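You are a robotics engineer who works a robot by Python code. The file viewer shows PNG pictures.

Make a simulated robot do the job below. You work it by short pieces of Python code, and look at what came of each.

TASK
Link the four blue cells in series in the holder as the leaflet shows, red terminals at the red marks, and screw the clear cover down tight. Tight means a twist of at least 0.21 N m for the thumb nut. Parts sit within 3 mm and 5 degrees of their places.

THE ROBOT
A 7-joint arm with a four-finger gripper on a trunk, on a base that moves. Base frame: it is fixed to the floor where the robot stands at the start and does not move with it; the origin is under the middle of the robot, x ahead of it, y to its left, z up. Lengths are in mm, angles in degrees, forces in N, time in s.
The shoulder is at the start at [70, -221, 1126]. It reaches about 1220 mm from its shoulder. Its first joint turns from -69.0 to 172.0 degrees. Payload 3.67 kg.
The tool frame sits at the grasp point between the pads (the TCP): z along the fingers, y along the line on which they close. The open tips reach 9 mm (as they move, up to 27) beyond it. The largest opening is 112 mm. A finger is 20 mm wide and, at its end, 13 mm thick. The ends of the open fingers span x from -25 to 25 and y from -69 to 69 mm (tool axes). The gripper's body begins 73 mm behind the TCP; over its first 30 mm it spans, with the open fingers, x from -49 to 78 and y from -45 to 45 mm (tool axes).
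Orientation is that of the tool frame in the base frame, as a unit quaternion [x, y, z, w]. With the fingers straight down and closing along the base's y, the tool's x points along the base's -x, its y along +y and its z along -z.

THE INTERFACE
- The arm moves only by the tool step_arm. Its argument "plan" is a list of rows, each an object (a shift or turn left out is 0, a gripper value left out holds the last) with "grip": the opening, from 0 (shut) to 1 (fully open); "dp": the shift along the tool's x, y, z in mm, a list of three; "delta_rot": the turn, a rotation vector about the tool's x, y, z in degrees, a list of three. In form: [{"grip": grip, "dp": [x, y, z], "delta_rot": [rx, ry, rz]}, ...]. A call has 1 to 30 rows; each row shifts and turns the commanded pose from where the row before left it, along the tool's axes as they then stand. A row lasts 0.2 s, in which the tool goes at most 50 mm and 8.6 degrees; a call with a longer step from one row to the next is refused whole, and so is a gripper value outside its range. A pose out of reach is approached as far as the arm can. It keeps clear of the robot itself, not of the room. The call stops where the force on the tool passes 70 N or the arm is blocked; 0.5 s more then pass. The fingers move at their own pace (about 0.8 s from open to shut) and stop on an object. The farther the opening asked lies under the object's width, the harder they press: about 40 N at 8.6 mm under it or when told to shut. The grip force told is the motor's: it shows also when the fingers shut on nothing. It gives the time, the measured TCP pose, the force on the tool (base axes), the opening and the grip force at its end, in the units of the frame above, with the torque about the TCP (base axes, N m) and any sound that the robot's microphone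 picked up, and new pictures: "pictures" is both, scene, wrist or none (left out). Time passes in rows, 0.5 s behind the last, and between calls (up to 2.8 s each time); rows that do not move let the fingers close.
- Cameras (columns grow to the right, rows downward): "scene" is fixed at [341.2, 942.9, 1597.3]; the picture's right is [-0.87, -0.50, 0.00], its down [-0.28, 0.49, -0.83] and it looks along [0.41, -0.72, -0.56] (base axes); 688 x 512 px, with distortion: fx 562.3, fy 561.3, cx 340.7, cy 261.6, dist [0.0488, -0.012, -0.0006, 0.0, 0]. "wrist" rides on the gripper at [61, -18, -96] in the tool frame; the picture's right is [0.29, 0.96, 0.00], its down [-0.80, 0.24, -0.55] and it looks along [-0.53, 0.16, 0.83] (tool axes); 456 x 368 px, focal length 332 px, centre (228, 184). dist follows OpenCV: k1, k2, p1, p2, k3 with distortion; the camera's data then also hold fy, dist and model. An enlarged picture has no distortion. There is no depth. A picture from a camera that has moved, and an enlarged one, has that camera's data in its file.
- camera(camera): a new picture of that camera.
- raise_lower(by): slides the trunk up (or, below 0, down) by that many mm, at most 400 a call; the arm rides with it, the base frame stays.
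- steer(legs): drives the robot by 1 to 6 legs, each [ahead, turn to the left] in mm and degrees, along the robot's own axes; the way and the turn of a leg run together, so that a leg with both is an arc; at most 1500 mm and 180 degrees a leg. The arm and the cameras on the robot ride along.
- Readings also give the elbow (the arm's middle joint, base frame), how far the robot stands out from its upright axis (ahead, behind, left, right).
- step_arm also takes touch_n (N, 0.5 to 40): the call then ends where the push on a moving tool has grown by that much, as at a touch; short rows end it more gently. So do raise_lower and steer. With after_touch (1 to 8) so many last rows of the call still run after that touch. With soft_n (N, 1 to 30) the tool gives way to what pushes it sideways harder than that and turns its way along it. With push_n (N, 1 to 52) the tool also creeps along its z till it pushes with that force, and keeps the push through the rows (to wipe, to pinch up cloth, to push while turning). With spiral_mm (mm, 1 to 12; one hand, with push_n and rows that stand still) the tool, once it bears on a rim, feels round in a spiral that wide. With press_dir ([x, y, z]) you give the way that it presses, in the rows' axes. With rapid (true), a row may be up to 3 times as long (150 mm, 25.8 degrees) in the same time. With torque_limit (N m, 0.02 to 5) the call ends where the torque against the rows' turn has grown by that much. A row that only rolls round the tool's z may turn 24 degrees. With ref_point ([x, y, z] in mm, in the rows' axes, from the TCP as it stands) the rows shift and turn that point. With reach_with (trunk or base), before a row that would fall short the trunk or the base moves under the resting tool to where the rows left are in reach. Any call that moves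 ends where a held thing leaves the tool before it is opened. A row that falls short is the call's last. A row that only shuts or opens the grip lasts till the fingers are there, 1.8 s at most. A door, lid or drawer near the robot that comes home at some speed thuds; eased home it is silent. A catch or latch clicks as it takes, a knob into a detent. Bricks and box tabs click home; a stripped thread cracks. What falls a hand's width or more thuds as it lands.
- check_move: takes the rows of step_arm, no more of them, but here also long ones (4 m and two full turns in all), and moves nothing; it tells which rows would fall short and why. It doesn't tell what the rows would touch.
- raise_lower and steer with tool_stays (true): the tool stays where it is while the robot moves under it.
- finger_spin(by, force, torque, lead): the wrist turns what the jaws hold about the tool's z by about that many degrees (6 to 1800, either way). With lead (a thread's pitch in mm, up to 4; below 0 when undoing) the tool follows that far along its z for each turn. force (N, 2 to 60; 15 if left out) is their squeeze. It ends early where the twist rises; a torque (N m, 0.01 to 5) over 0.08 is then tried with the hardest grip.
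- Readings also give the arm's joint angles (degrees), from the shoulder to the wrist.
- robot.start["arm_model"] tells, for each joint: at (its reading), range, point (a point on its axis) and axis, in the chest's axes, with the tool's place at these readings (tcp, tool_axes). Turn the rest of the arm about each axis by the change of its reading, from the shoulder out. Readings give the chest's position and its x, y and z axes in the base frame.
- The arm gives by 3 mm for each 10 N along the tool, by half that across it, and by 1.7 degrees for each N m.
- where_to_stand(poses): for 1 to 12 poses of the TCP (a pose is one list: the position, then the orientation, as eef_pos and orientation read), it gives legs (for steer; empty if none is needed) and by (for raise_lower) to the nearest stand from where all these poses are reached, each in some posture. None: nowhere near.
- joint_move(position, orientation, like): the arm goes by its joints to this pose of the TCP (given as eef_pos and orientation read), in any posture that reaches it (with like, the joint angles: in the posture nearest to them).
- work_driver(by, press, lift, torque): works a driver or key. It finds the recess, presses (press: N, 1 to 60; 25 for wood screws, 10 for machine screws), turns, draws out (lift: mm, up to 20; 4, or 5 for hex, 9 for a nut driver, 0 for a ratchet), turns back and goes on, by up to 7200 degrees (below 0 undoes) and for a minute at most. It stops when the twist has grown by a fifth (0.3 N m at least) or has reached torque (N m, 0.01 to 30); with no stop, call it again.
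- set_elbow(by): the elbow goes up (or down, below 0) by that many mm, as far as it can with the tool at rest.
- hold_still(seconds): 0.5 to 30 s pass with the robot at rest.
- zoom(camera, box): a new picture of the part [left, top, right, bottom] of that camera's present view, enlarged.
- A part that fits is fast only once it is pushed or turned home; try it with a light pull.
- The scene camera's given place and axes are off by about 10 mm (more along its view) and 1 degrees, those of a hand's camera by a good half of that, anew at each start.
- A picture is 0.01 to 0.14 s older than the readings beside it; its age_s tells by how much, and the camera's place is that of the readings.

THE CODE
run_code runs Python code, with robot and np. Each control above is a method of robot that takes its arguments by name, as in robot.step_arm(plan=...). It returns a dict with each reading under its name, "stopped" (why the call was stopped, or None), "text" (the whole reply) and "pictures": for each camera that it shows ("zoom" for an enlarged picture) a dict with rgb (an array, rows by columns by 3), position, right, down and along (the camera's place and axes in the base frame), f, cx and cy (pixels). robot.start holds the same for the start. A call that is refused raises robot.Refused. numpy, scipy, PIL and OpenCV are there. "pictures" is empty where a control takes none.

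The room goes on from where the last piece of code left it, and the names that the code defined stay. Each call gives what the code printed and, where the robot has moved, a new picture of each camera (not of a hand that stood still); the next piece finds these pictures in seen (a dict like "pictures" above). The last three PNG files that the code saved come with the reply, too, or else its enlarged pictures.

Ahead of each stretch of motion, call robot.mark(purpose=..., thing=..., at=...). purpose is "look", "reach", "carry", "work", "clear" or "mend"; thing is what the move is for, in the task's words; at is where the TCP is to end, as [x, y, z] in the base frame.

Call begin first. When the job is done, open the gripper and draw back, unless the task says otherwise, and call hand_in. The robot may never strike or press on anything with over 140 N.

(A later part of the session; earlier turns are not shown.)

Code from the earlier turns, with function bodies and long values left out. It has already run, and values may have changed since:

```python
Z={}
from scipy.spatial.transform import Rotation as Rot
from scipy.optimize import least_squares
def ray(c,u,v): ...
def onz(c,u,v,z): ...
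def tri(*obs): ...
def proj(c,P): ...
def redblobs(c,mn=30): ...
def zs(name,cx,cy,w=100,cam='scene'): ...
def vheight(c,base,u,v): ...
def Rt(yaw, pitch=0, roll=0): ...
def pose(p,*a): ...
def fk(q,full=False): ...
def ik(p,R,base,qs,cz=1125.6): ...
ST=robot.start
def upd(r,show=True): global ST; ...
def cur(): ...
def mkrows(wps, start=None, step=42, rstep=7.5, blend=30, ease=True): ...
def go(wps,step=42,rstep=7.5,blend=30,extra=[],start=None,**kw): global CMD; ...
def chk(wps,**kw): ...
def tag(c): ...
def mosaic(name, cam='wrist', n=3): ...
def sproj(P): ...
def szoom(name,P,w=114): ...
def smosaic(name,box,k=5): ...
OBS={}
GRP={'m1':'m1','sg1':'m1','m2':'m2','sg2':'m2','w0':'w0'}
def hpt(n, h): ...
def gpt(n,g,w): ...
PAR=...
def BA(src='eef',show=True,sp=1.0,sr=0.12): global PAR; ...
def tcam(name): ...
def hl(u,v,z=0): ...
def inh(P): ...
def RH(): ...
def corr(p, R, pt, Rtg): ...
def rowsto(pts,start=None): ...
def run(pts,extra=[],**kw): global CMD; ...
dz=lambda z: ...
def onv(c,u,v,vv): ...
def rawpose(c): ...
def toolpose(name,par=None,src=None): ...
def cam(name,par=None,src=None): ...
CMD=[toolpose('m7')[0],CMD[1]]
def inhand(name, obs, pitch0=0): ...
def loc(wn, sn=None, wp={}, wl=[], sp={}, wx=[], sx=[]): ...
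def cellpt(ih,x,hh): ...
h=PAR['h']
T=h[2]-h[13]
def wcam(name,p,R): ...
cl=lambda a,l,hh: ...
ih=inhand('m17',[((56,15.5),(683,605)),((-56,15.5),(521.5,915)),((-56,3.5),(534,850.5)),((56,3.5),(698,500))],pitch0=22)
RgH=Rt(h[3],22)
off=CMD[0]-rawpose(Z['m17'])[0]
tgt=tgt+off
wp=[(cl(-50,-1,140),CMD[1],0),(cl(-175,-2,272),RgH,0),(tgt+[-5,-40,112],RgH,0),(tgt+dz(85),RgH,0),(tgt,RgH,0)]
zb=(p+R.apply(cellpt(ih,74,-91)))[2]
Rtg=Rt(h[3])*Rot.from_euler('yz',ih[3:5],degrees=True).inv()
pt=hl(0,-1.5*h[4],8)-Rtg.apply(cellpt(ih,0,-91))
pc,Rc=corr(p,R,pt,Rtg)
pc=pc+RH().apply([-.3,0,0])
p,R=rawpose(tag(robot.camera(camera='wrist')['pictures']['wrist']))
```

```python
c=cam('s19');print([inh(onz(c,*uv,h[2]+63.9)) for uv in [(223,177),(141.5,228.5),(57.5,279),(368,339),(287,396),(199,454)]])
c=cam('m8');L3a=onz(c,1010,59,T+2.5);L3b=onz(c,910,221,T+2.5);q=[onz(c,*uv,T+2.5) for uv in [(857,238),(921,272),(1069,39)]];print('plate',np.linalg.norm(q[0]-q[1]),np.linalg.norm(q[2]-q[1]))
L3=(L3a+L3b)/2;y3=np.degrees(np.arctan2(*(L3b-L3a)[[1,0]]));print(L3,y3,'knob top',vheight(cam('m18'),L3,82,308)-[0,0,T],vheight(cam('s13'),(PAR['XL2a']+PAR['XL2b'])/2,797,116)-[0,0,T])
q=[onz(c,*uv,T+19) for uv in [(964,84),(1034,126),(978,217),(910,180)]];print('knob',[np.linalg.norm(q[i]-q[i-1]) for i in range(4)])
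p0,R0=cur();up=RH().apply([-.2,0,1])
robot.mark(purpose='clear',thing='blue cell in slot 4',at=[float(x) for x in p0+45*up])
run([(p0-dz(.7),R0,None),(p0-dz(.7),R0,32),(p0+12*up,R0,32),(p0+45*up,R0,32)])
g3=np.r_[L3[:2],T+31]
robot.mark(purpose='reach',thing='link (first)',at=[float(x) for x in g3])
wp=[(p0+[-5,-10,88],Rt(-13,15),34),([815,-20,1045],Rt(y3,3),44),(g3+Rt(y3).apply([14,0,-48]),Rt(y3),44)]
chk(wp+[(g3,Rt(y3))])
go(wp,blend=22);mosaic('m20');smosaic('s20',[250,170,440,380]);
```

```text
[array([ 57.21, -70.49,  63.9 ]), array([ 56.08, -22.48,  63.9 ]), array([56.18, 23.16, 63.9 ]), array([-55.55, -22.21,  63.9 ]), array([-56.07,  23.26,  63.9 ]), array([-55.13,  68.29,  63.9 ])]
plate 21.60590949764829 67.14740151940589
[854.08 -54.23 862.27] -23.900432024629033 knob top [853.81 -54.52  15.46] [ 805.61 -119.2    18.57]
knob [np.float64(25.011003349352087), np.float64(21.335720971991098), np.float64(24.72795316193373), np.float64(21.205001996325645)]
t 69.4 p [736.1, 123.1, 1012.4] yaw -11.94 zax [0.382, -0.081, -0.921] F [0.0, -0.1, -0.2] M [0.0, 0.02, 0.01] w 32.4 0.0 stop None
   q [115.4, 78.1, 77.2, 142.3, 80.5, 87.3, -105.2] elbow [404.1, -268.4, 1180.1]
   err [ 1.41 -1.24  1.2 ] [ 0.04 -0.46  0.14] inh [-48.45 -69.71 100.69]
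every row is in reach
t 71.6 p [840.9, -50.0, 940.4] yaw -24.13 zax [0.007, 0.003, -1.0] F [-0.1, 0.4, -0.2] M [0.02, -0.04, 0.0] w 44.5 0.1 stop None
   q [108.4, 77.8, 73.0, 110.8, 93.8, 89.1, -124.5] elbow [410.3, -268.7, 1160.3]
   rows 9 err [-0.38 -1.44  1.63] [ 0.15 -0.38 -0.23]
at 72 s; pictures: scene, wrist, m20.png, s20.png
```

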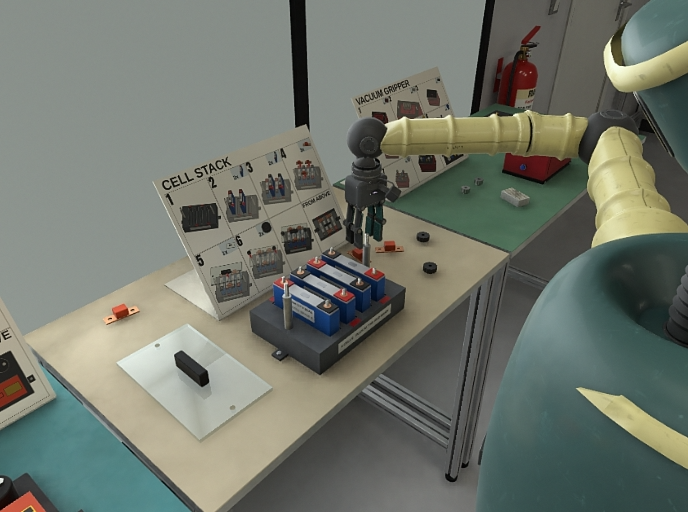

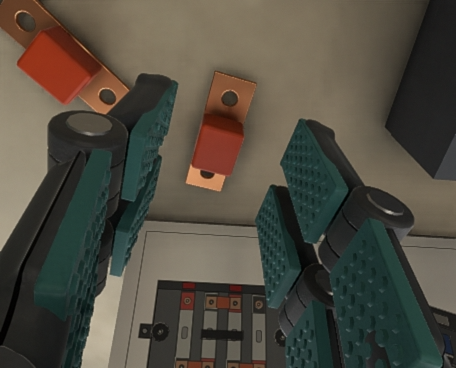

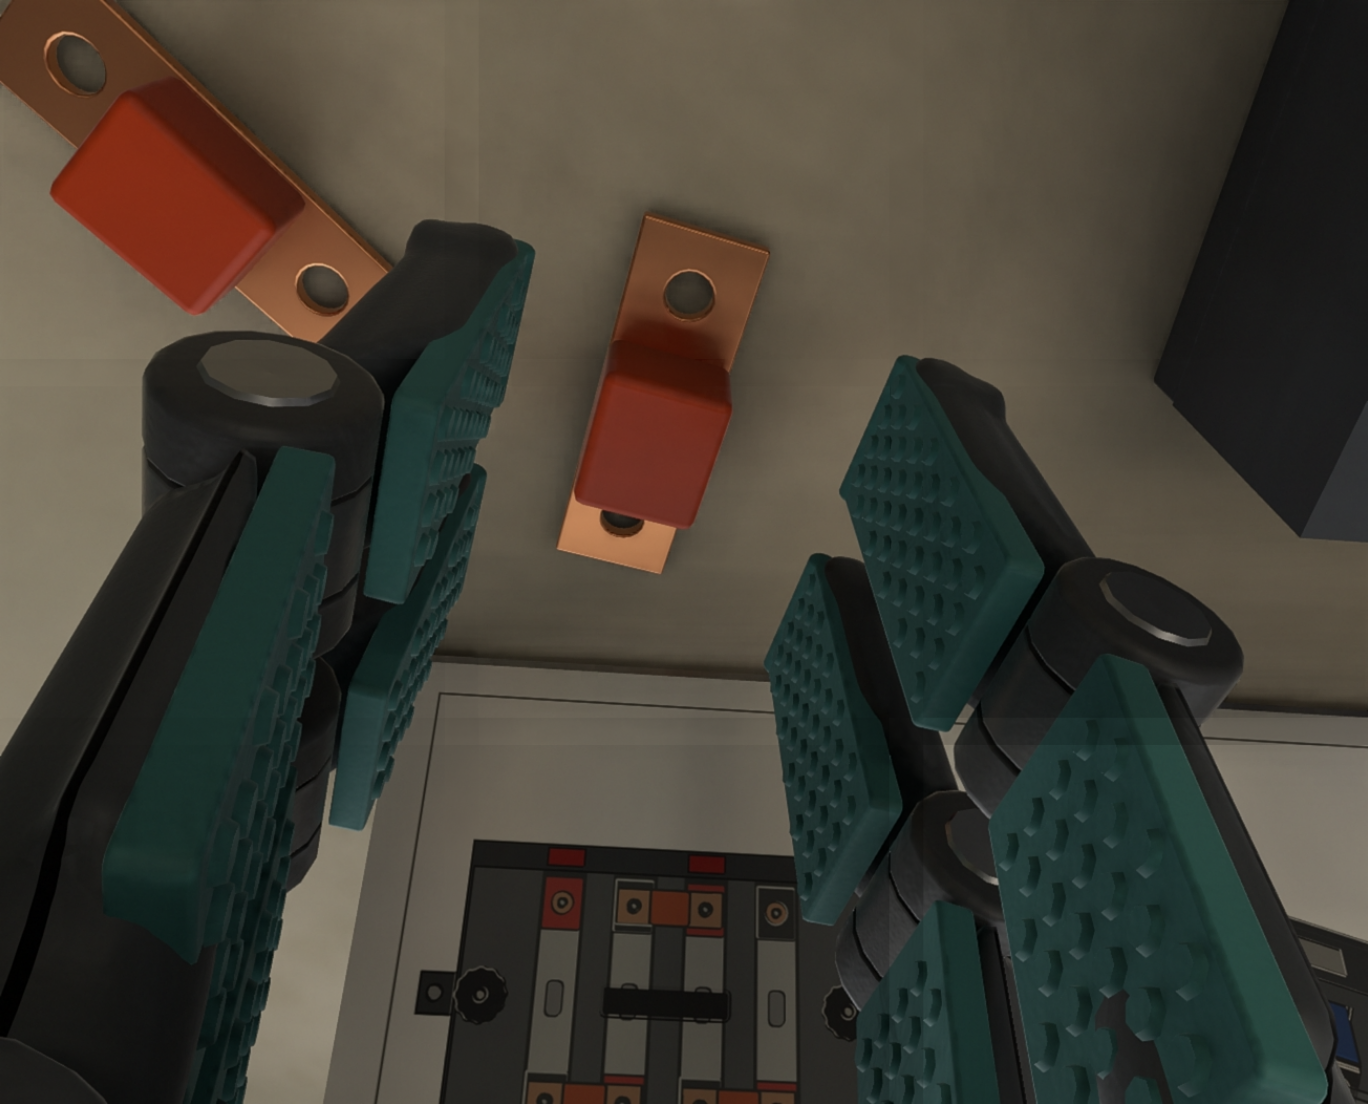

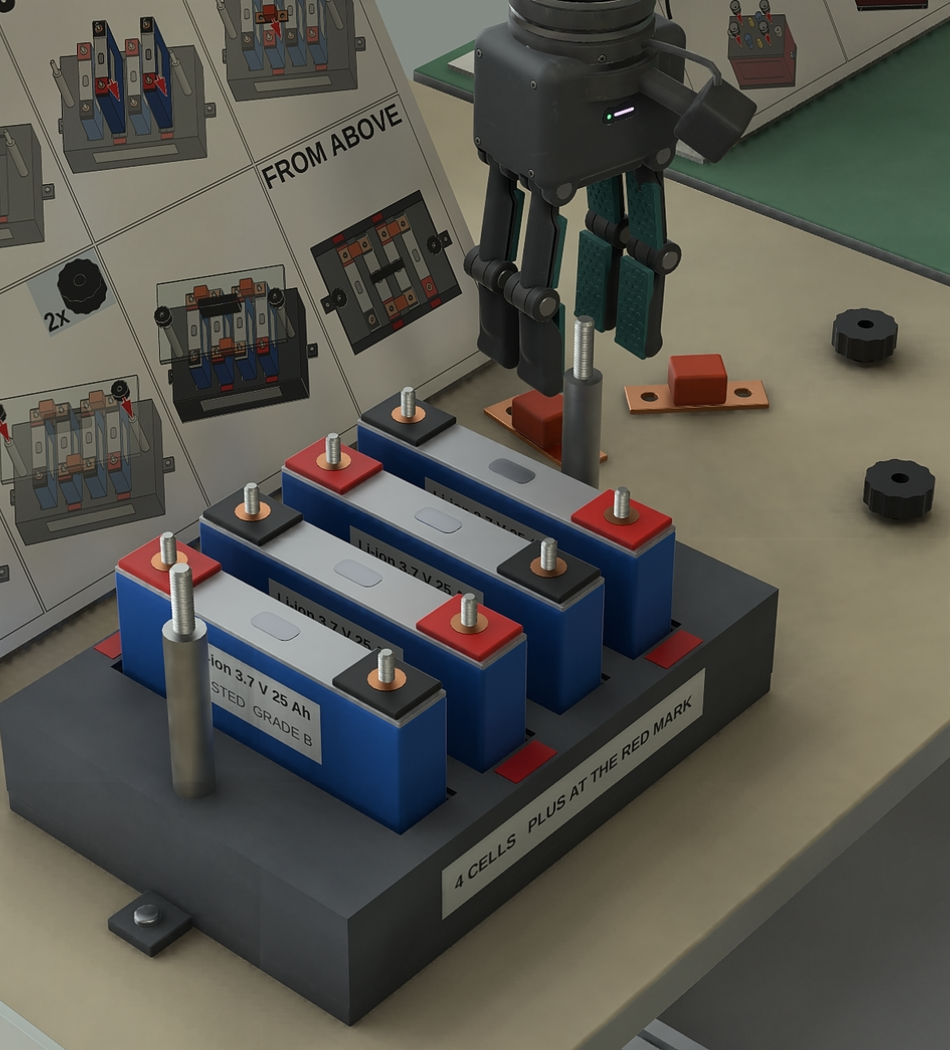

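```python
c=cam('s20');STUD={}
for n,uv in dict(f4=(407.5,390),f3=(333.5,436),f2=(251.5,485.5),f1=(167.5,535),n4=(622,490),n3=(548.5,540.5),n2=(469,596),n1=(386.5,652)).items():
    STUD[n]=onz(c,*uv,h[2]+63.9);print(n,inh(STUD[n]))
p,R=loc('m20','s20',wp={'FRt':(1302,536)},wx=[(PAR['XL2a'],(322,290)),(PAR['XL2b'],(75.5,64.5)),(PAR['XLF1'],(440,693))],sp={'g.led':(609,117),'g.p+':(565,192),'g.p-':(663.5,156),'g.k+':(545,305),'g.k-':(669.5,258)})
c=wcam('m20',p,R);q=np.array([onz(c,*uv,T+2.5) for uv in [(646,215),(769,252),(661,573),(557,549)]]);L3=q.mean(0);d=(q[2]+q[3]-q[0]-q[1])/2;y3=np.degrees(np.arctan2(d[1],d[0]))
print(L3,y3,np.linalg.norm(d),np.linalg.norm(q[0]-q[1]),np.linalg.norm(onz(c,689,295,T+2.5)-L3),'hole',np.linalg.norm(onz(c,664,288,T+2.5)-onz(c,714,302,T+2.5)))
pc,Rc=corr(p,R,np.r_[L3[:2],T+30.5],Rt(y3))
go([(pc+dz(25),Rc,34),(pc,Rc,32)],step=20,extra=[{'grip':0.0}])
mosaic('m21');szoom('s21',cur()[0]+[0,0,-10],114);
```

```text
f4 [ 56.19 -69.13  63.9 ]
f3 [ 55.52 -23.72  63.9 ]
f2 [55.54 23.27 63.9 ]
f1 [56.14 68.35 63.9 ]
n4 [-55.81 -68.81  63.9 ]
n3 [-55.81 -23.58  63.9 ]
n2 [-56.15  23.18  63.9 ]
n1 [-55.86  68.32  63.9 ]
loc [-0.38 -0.1  -0.46  0.05 -0.05 -0.02] res [-0.5 -0.3  0.5 -0.7  1.5 -0.  -0.6  0.7 -0.7  0.1 -1.4 -0.2 -0.9  0.3  1.2  1.  -0.4  1.5]
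[854.2  -54.32 862.27] -23.69803454967213 67.07605950343488 21.093033487364742 22.8163143352434 hole 8.817766473130735
t 73.3 p [855.5, -54.5, 890.6] yaw -23.65 zax [-0.004, 0.001, -1.0] F [0.4, -0.4, 0.3] M [0.03, -0.01, 0.0] w 22.2 40.1 stop None
   q [105.5, 76.1, 70.2, 108.3, 92.1, 84.4, -126.0] elbow [425.3, -265.4, 1159.9]
   rows 5 err [ 0.2  -1.25  1.38] [ 0.25 -0.17 -0.19]
at 73 s; pictures: scene, wrist, m21.png, s21.png
```

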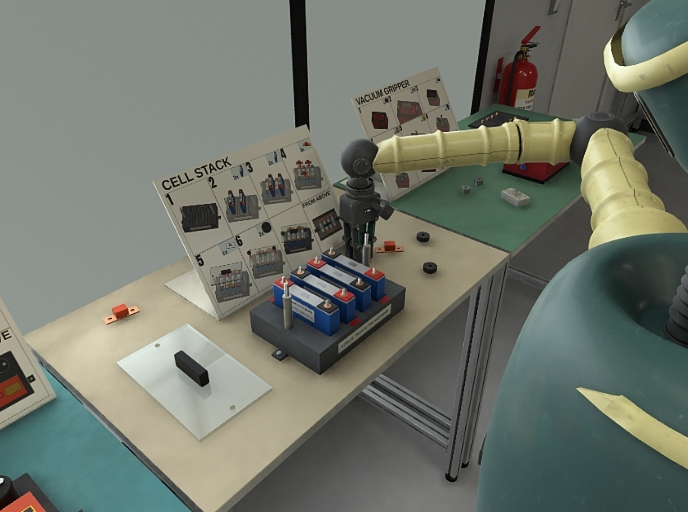

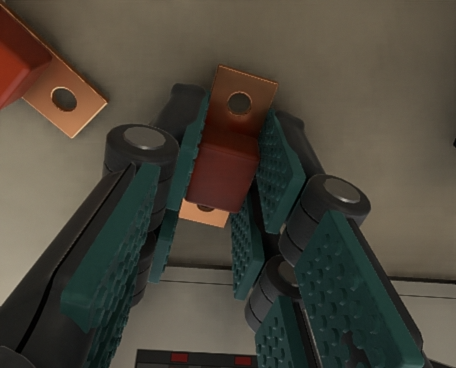

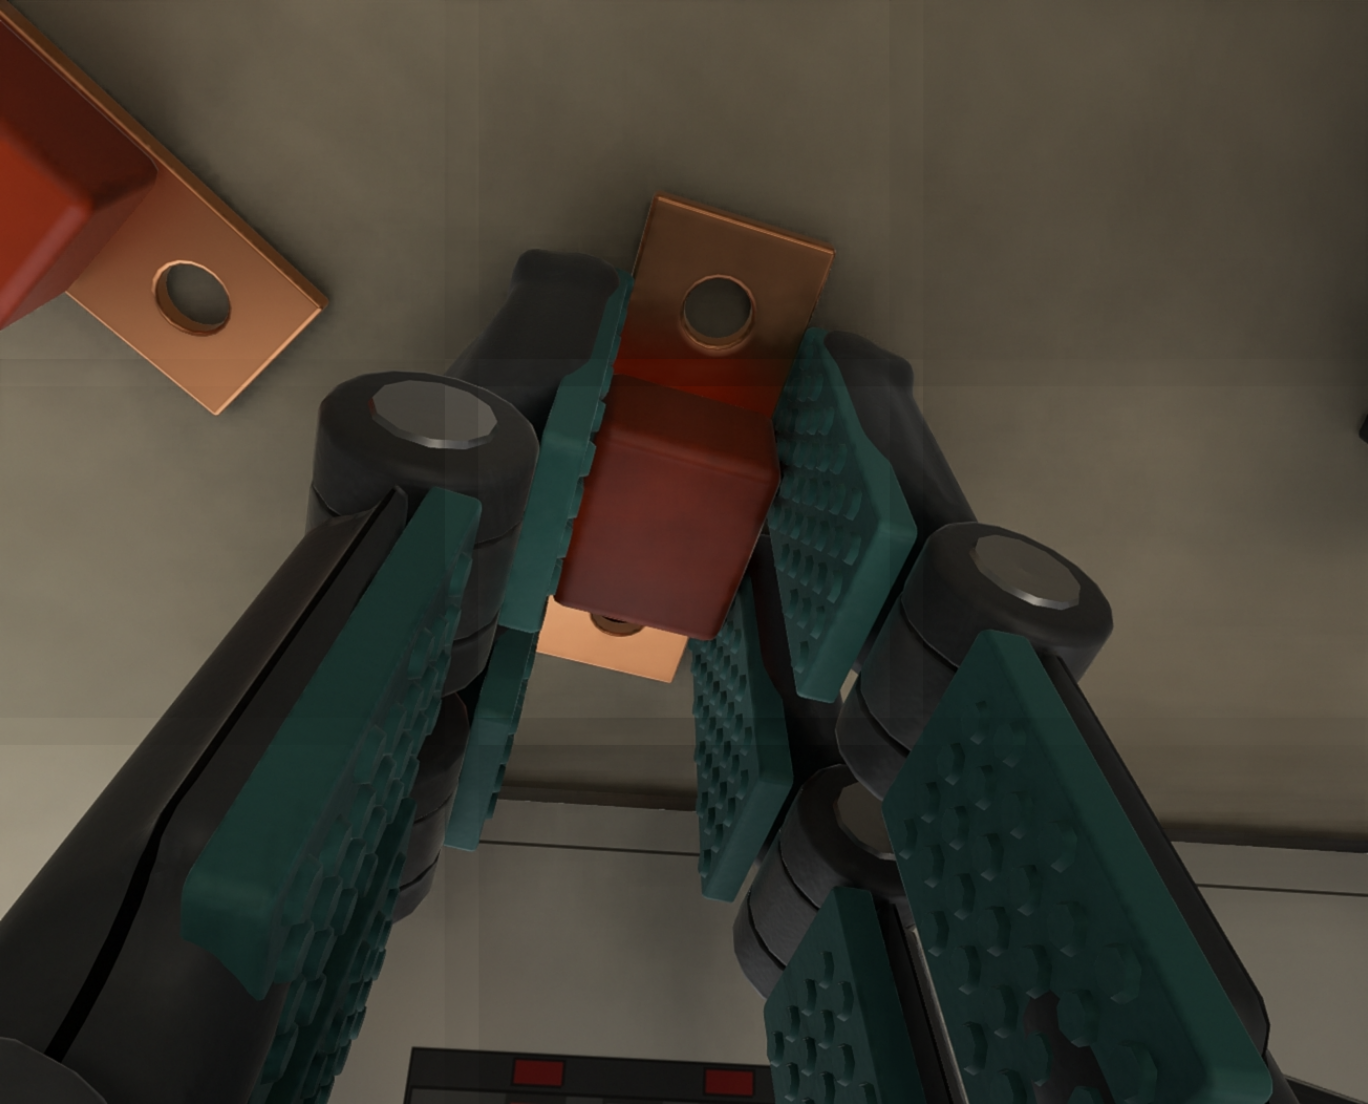

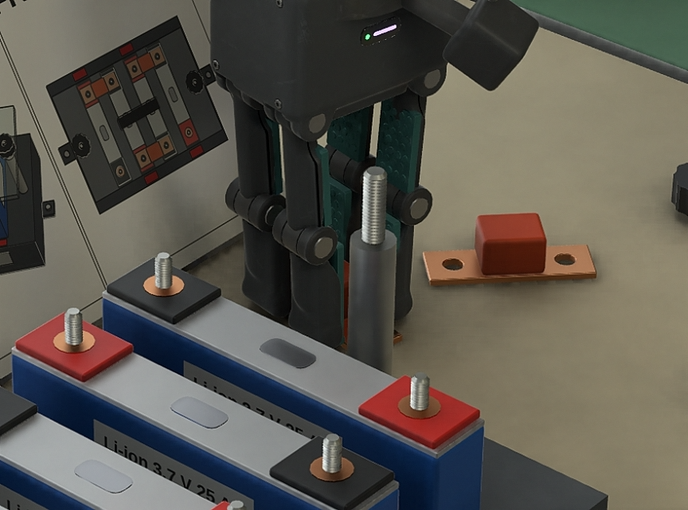

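```python
def linkhand(name,hole,nl,nr,fr):
    c=tcam(name);pts=np.array([[23,0,0],[33.6,-10.7,0],[33.6,10.7,0],[-33.6,10.7,0]]);uv=np.array([hole,nl,nr,fr])
    f=lambda x:np.r_[((proj(c,x[:3]+Rot.from_euler('yz',x[3:5],degrees=True).apply(pts))-uv)*np.array([[2],[1],[1],[1]])).ravel(),x[3]/.3,x[4]/.5]
    s=least_squares(f,[0,0,28,0,0]);print('link in hand',s.x,s.fun.round(1));return s.x
ih=linkhand('m21',(717,313),(657,195),(835,251),(670,683))
def linktarget(a,b,ih,gap):
    m=(a+b)/2;yaw=np.degrees(np.arctan2(*(b-a)[[1,0]]));Rg=Rt(yaw)*Rot.from_euler('yz',ih[3:5],degrees=True).inv()
    return m+dz(gap+2.5)-Rg.apply(ih[:3]),Rg
pt,Rg=linktarget(STUD['f3'],STUD['f4'],ih,6)
p,R=rawpose(Z['m21']);off=CMD[0]-p;print(off);pc=pt+off*.7
wp=[(CMD[0]+[-3,3,95],Rt(-35),0),(hl(72,-140,122),Rt(-75),0),(pc+dz(22),Rg,0),(pc,Rg,0)]
chk(wp)
robot.mark(purpose='carry',thing='link to the far studs of cells 3 and 4',at=[float(x) for x in pt-dz(18)])
go(wp,extra=[{},{}]);mosaic('m22');szoom('s22',hl(56,-46,75),114);
```

```text
link in hand [ 0.51 -0.28 26.73  0.11  0.1 ] [ 1.1 -1.8 -1.7  1.5 -0.2  1.6 -0.3  0.6  0.4  0.2]
[-0.05  0.79 -0.86]
every row is in reach
t 76.5 p [841.9, 125.0, 1009.4] yaw -100.87 zax [0.009, 0.002, -1.0] F [0.6, -1.1, -0.4] M [0.0, 0.03, -0.01] w 22.2 39.8 stop None
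   q [113.9, 64.5, 73.9, 117.5, 101.3, 90.0, -28.5] elbow [507.5, -221.9, 1222.9]
   rows 15 err [-1.22  0.33 -0.84] [ 0.22 -0.52 -0.04]
at 77 s; pictures: scene, wrist, m22.png, s22.png
```

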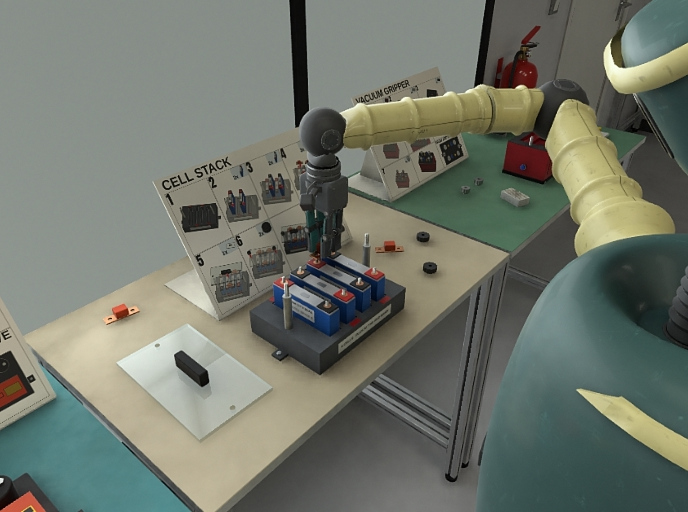

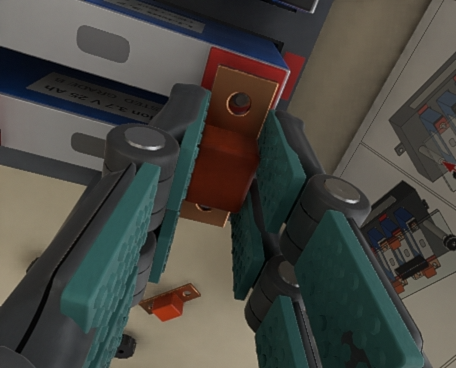

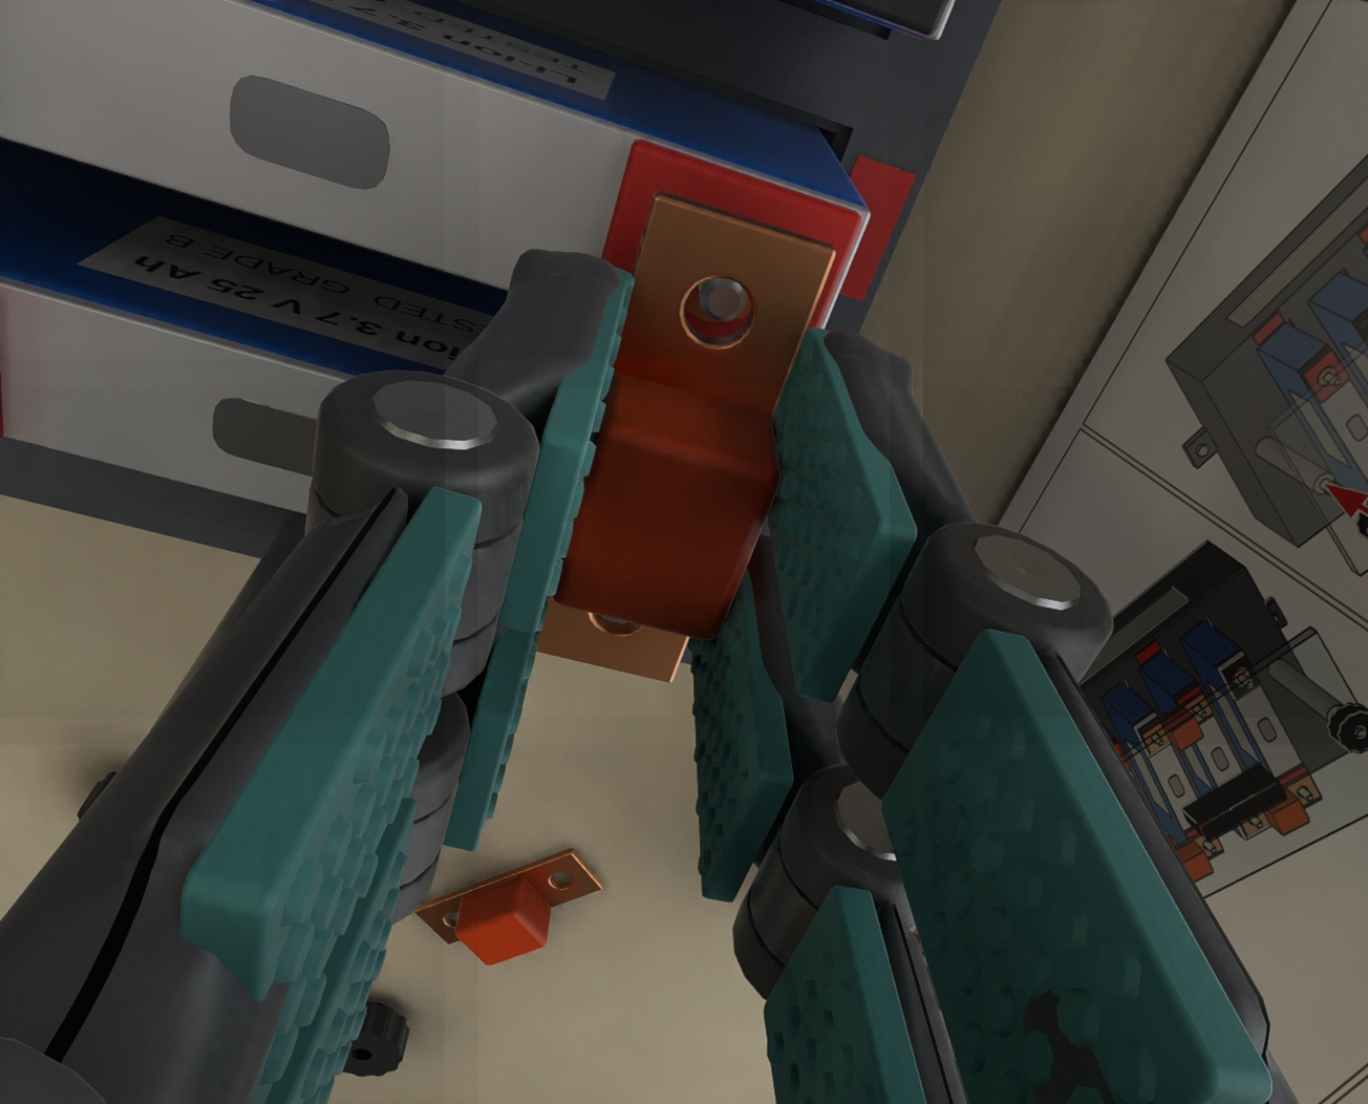

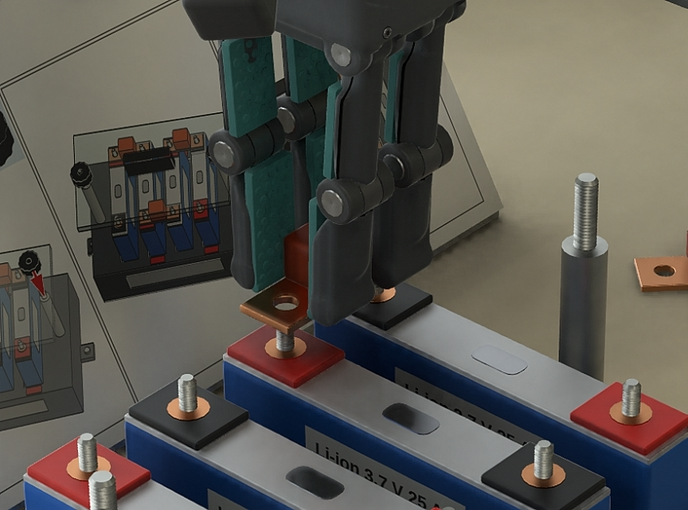

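```python
def lp(ih,x,y=0,z=0): return ih[:3]+Rot.from_euler('yz',ih[3:5],degrees=True).apply([x,y,z])
p,R=loc('m22','s22',wp={'s3fL':(853,128),'s2fR':(887,40)},wx=[(STUD['f3'],(722,298)),(STUD['f3'],(722,298)),(PAR['XL2a'],(561,881))],
   sp={'g.p-':(341,55),'g.k+':(223,155.5),'g.k-':(331,204.5)},sx=[(lp(ih,23),(286,302.5))])
print([inh(p+R.apply(lp(ih,x))) for x in (23,-23)],inh(STUD['f3']),inh(STUD['f4']))
pt,Rg=linktarget(STUD['f3'],STUD['f4'],ih,3);pc,Rc=corr(p,R,pt,Rg);print(RH().inv().apply(pc-CMD[0]),(Rc*CMD[1].inv()).as_rotvec(degrees=True))
```

```text
loc [-0.26 -0.97 -0.3  -0.02  0.08  0.  ] res [-1.1  0.4 -0.5 -1.9  0.1  1.1  0.1  1.1 -0.3  0.1  0.8  0.3  0.1 -0.9  2.  -0.6  0.3 -1. ]
[array([ 54.42, -22.95,  71.62]), array([ 55.09, -68.95,  71.41])] [ 55.52 -23.72  63.9 ] [ 56.19 -69.13  63.9 ]
[ 1.25 -0.35 -2.11] [-0.21  0.37  0.  ]
at 77 s; pictures: none, as the robot has not moved
```

```python
run([(pc-dz(z),Rc,0) for z in [0,1.5,3.5,6,8.5,11,13,14.5,16,17,18,19,20]],touch_n=7)
mosaic('m23');szoom('s23',hl(56,-46,75),114);p,R=rawpose(Z['m23']);print([inh(p+R.apply(lp(ih,x,0,2.5))) for x in (23,-23)])
```

```text
t 79.1 p [844.1, 122.0, 994.3] yaw -100.87 zax [0.0, 0.003, -1.0] F [1.6, -0.4, 0.9] M [0.0, 0.01, 0.01] w 22.2 40.2 stop stopped in row 10: the force on the tool changed by as much as was asked; the commanded pose now lies on the row's line, as far along as the tool got
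   q [113.1, 64.5, 73.0, 117.4, 100.5, 89.0, -28.7] elbow [508.4, -226.9, 1216.9]
   err [-0.17 -2.08  6.17] [ 0.48 -0.4  -0.05] inh [ 57.5  -48.75  82.59]
 ["stopped in row 10: the force on the tool changed by as much as was asked; the commanded pose now lies on the row's line, as far along as the tool got"]
[array([ 55.86, -24.62,  54.08]), array([ 56.52, -70.62,  53.88])]
at 79 s; pictures: scene, wrist, m23.png, s23.png
```

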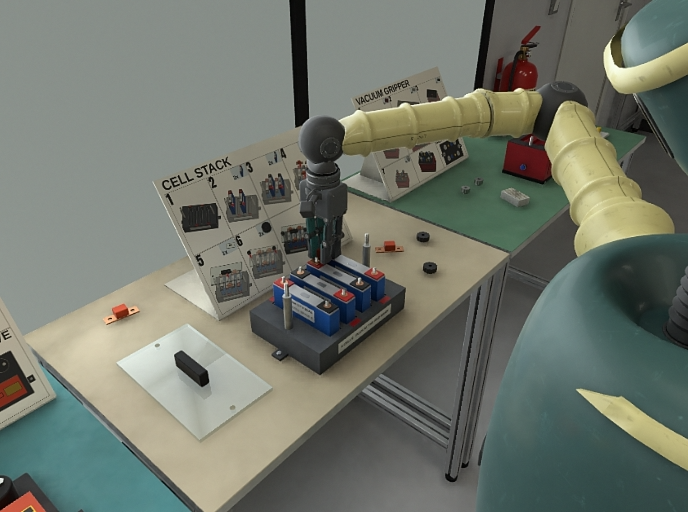

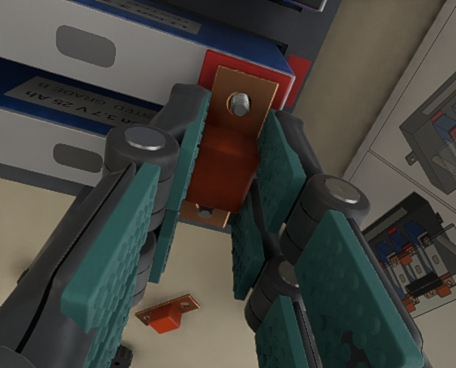

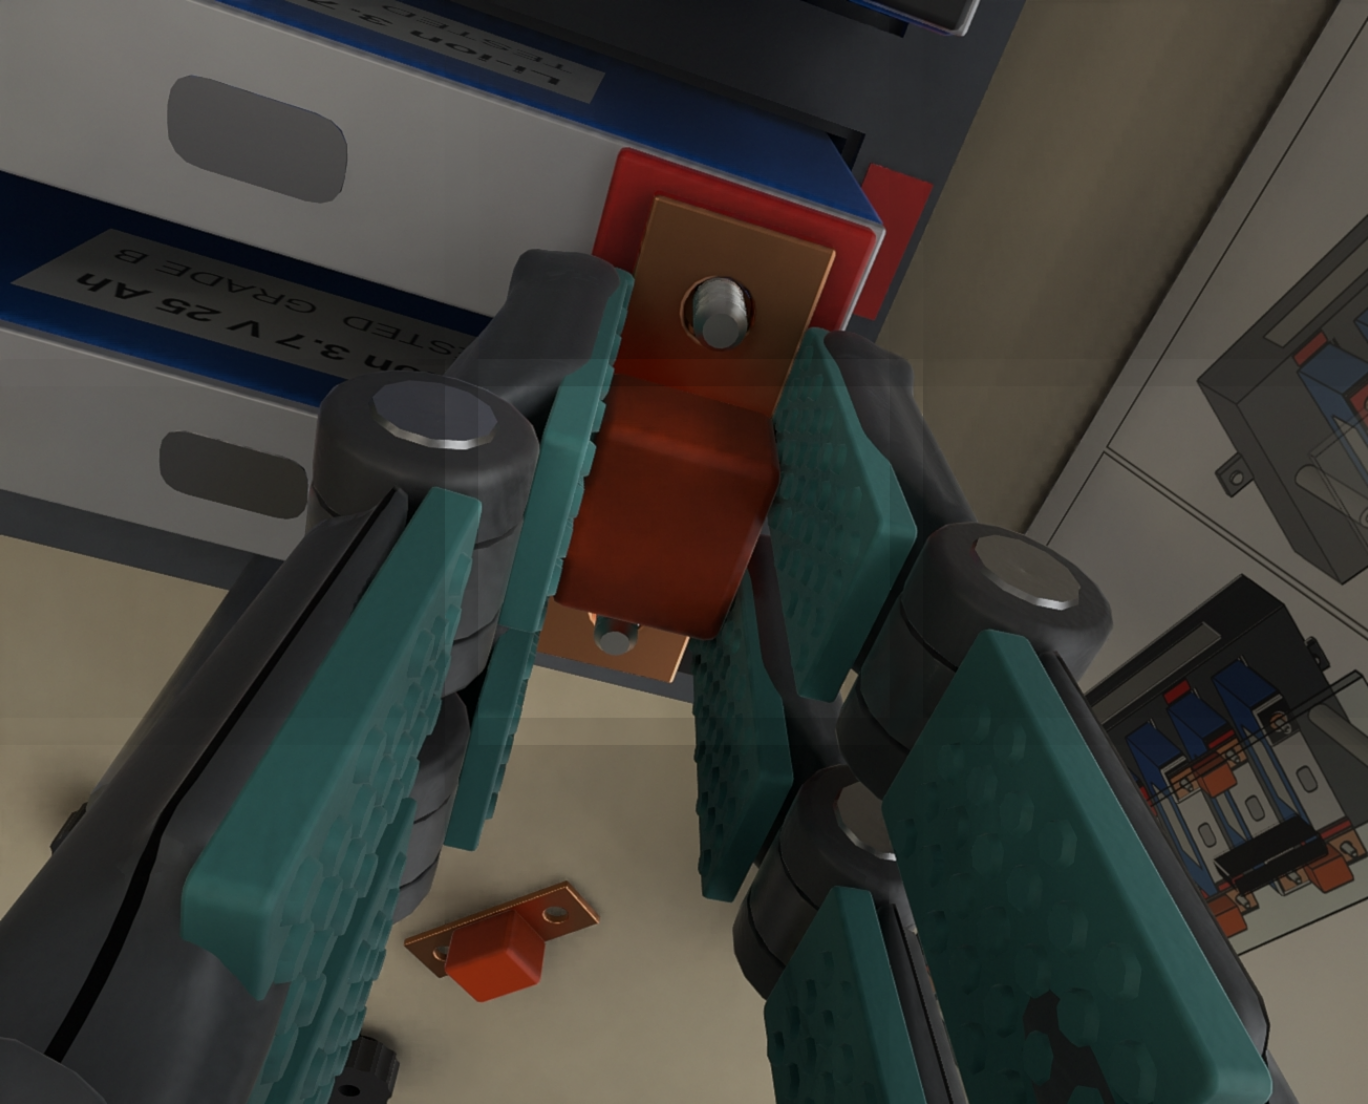

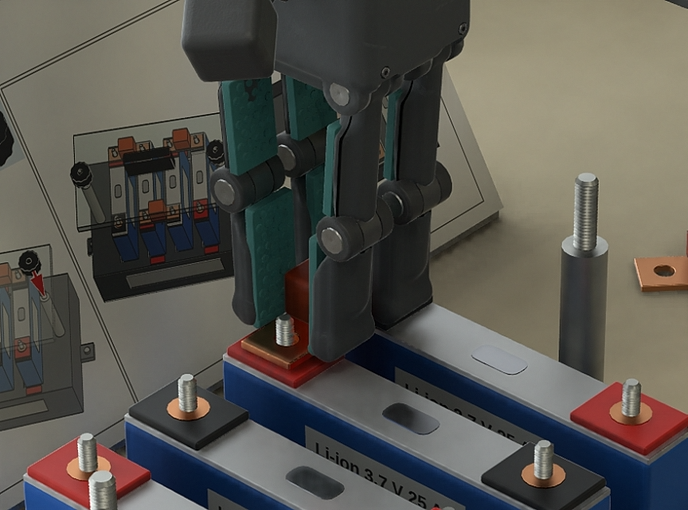

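```python
p0,R0=rawpose(Z['m23']);CMD=[p0,R0]
robot.mark(purpose='clear',thing='link on cells 3 and 4',at=[float(x) for x in p0+dz(28)])
run([(p0-dz(.6),R0,None),(p0-dz(.6),R0,36),(p0+dz(8),R0,36),(p0+dz(28),R0,36)])
a,b=PAR['XL2a'],PAR['XL2b'];y2=np.degrees(np.arctan2(*(b-a)[[1,0]]));g2=np.r_[((a+b)/2)[:2],T+31];print(g2,y2)
robot.mark(purpose='reach',thing='link (second)',at=[float(x) for x in g2])
wp=[(p0+[2,-12,42],Rt(-103),36),(hl(70,-170,120),Rt(-122),36),(g2+dz(65),Rt(y2),36),(g2,Rt(y2),36)]
chk(wp)
go(wp,step=38);mosaic('m24');smosaic('s24',[250,170,440,380]);
```

```text
t 80.6 p [844.1, 123.1, 1022.2] yaw -100.87 zax [0.001, -0.004, -1.0] F [0.0, 0.6, -0.1] M [-0.02, -0.04, 0.01] w 36.0 0.0 stop None
   q [115.3, 63.9, 73.7, 116.6, 102.5, 91.2, -28.9] elbow [507.7, -222.1, 1228.1]
   err [ 0.89  0.35 -0.73] [-0.39 -0.04 -0.02] inh [ 57.28 -47.68 110.49]
[ 805.35 -119.32  890.77] -146.2690784361446
every row is in reach
t 83.1 p [804.7, -120.7, 891.8] yaw -146.17 zax [-0.004, -0.007, -1.0] F [0.0, -0.4, 0.6] M [0.04, -0.02, 0.0] w 36.0 0.0 stop None
   q [114.4, 84.1, 62.3, 109.8, 90.8, 86.5, -9.7] elbow [354.9, -280.3, 1145.3]
   rows 10 err [-0.65 -1.38  1.03] [-0.43  0.23  0.1 ]
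at 83 s; pictures: scene, wrist, m24.png, s24.png
```

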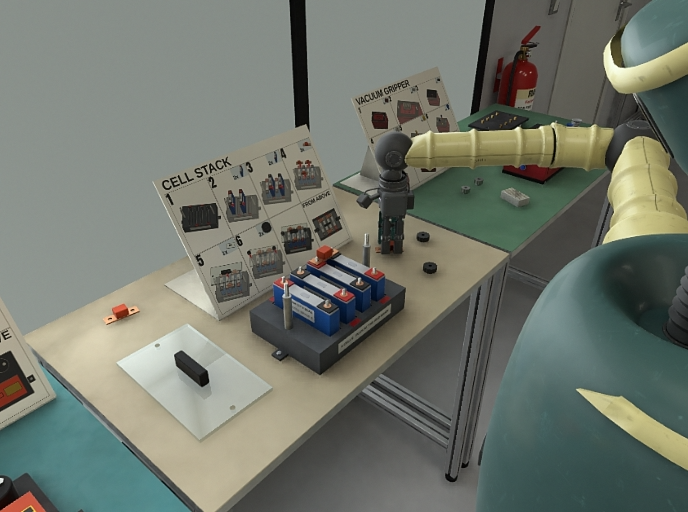

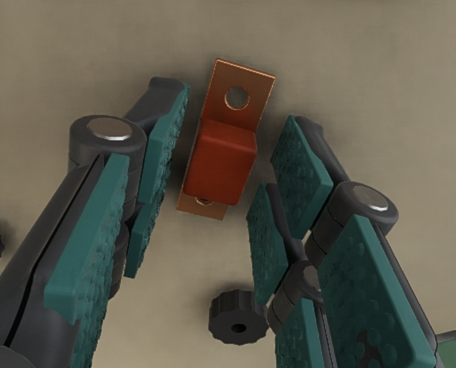

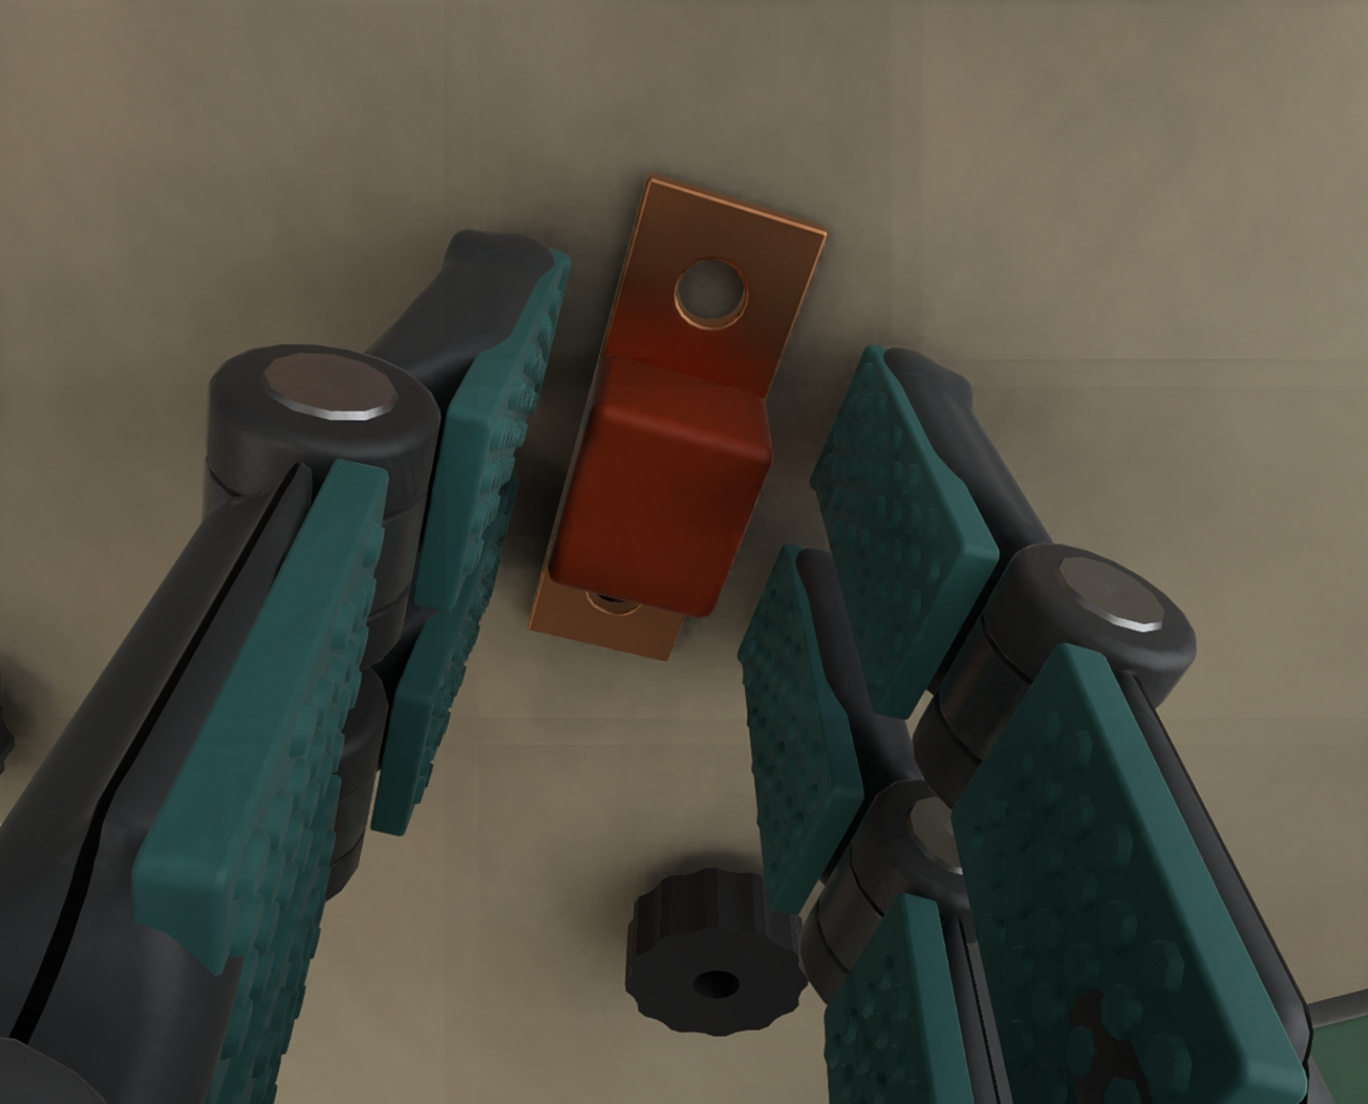

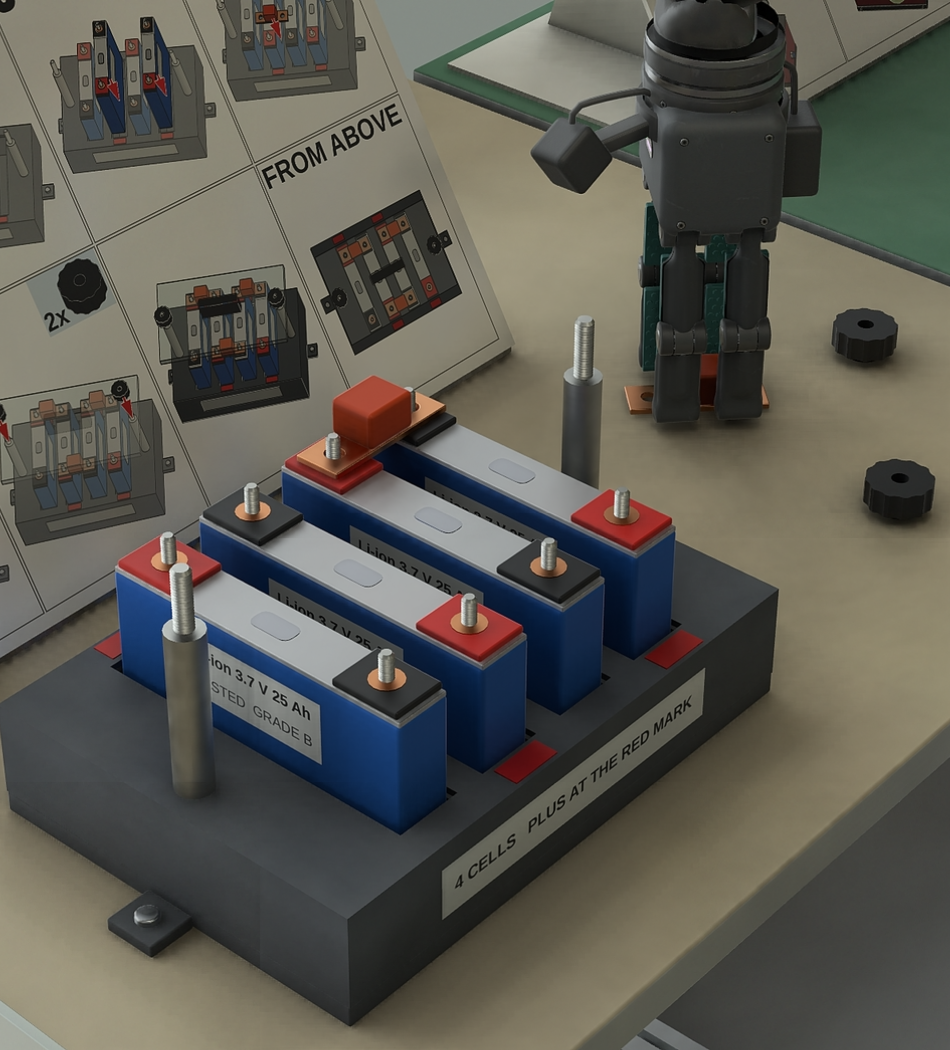

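```python
ih=linkhand('m24',(711,294),(651,177),(827,232),(668,660))
c=cam('s24');print('link1 plate corners',[onv(c,*uv,-13.8) for uv in [(296,455),(334,473)]],[onv(c,*uv,-81) for uv in [(445,404)]])
OBS['m24']=dict(N1=(716.5,984),L2a=(711,294));GRP['m24']='m24'
p,R=rawpose(Z['m24']);off=CMD[0]-p
pg=CMD[0]+R.apply([ih[0],ih[1],ih[2]-26.7])
run([(pg,CMD[1],None),(pg,CMD[1],0)])
ih=np.array([0,-.2,26.7,ih[3],0])
pt,Rg=linktarget(STUD['n2'],STUD['n3'],ih,6);pc=pt+off*.6
wp=[(CMD[0]+[-6,6,80],Rt(-140),0),(hl(-56,-160,128),Rt(-110),0),(pc+dz(24),Rg,0),(pc,Rg,0)]
robot.mark(purpose='carry',thing='link to the near studs of cells 2 and 3',at=[float(x) for x in pt-dz(18)])
if 19<ST['gripper_width']<24:
    go(wp,extra=[{},{}]);mosaic('m25');szoom('s25',hl(-56,0,75),114);
```

```text
link in hand [ 1.39 -1.12 30.54  0.35 -0.15] [ 1.3 -2.4 -1.1  2.  -1.   1.5 -0.6  1.2  1.2 -0.3]
link1 plate corners [array([ 67.21, -13.8 ,  54.7 ]), array([ 46.33, -13.8 ,  55.08])] [array([ 46.1 , -81.  ,  55.59])]
t 83.8 p [807.1, -119.6, 888.8] yaw -146.17 zax [-0.004, -0.007, -1.0] F [0.1, -0.2, 0.5] M [0.0, 0.0, 0.01] w 21.6 39.7 stop None
   q [114.2, 83.9, 62.1, 109.9, 90.7, 86.1, -9.5] elbow [355.1, -281.1, 1145.3]
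   err [ 1.25 -1.95  1.89] [-0.43  0.23  0.1 ] inh [  70.56 -292.82  -22.91]
t 86.8 p [744.5, 194.2, 1009.3] yaw -101.44 zax [-0.004, -0.014, -1.0] F [0.2, -0.5, -0.9] M [-0.04, 0.0, -0.02] w 21.6 39.8 stop None
   q [116.4, 63.9, 74.1, 131.3, 103.7, 89.5, -13.8] elbow [506.0, -223.0, 1234.0]
   rows 14 err [ 0.99  0.36 -0.73] [-0.45  0.17 -0.1 ]
at 87 s; pictures: scene, wrist, m25.png, s25.png
```

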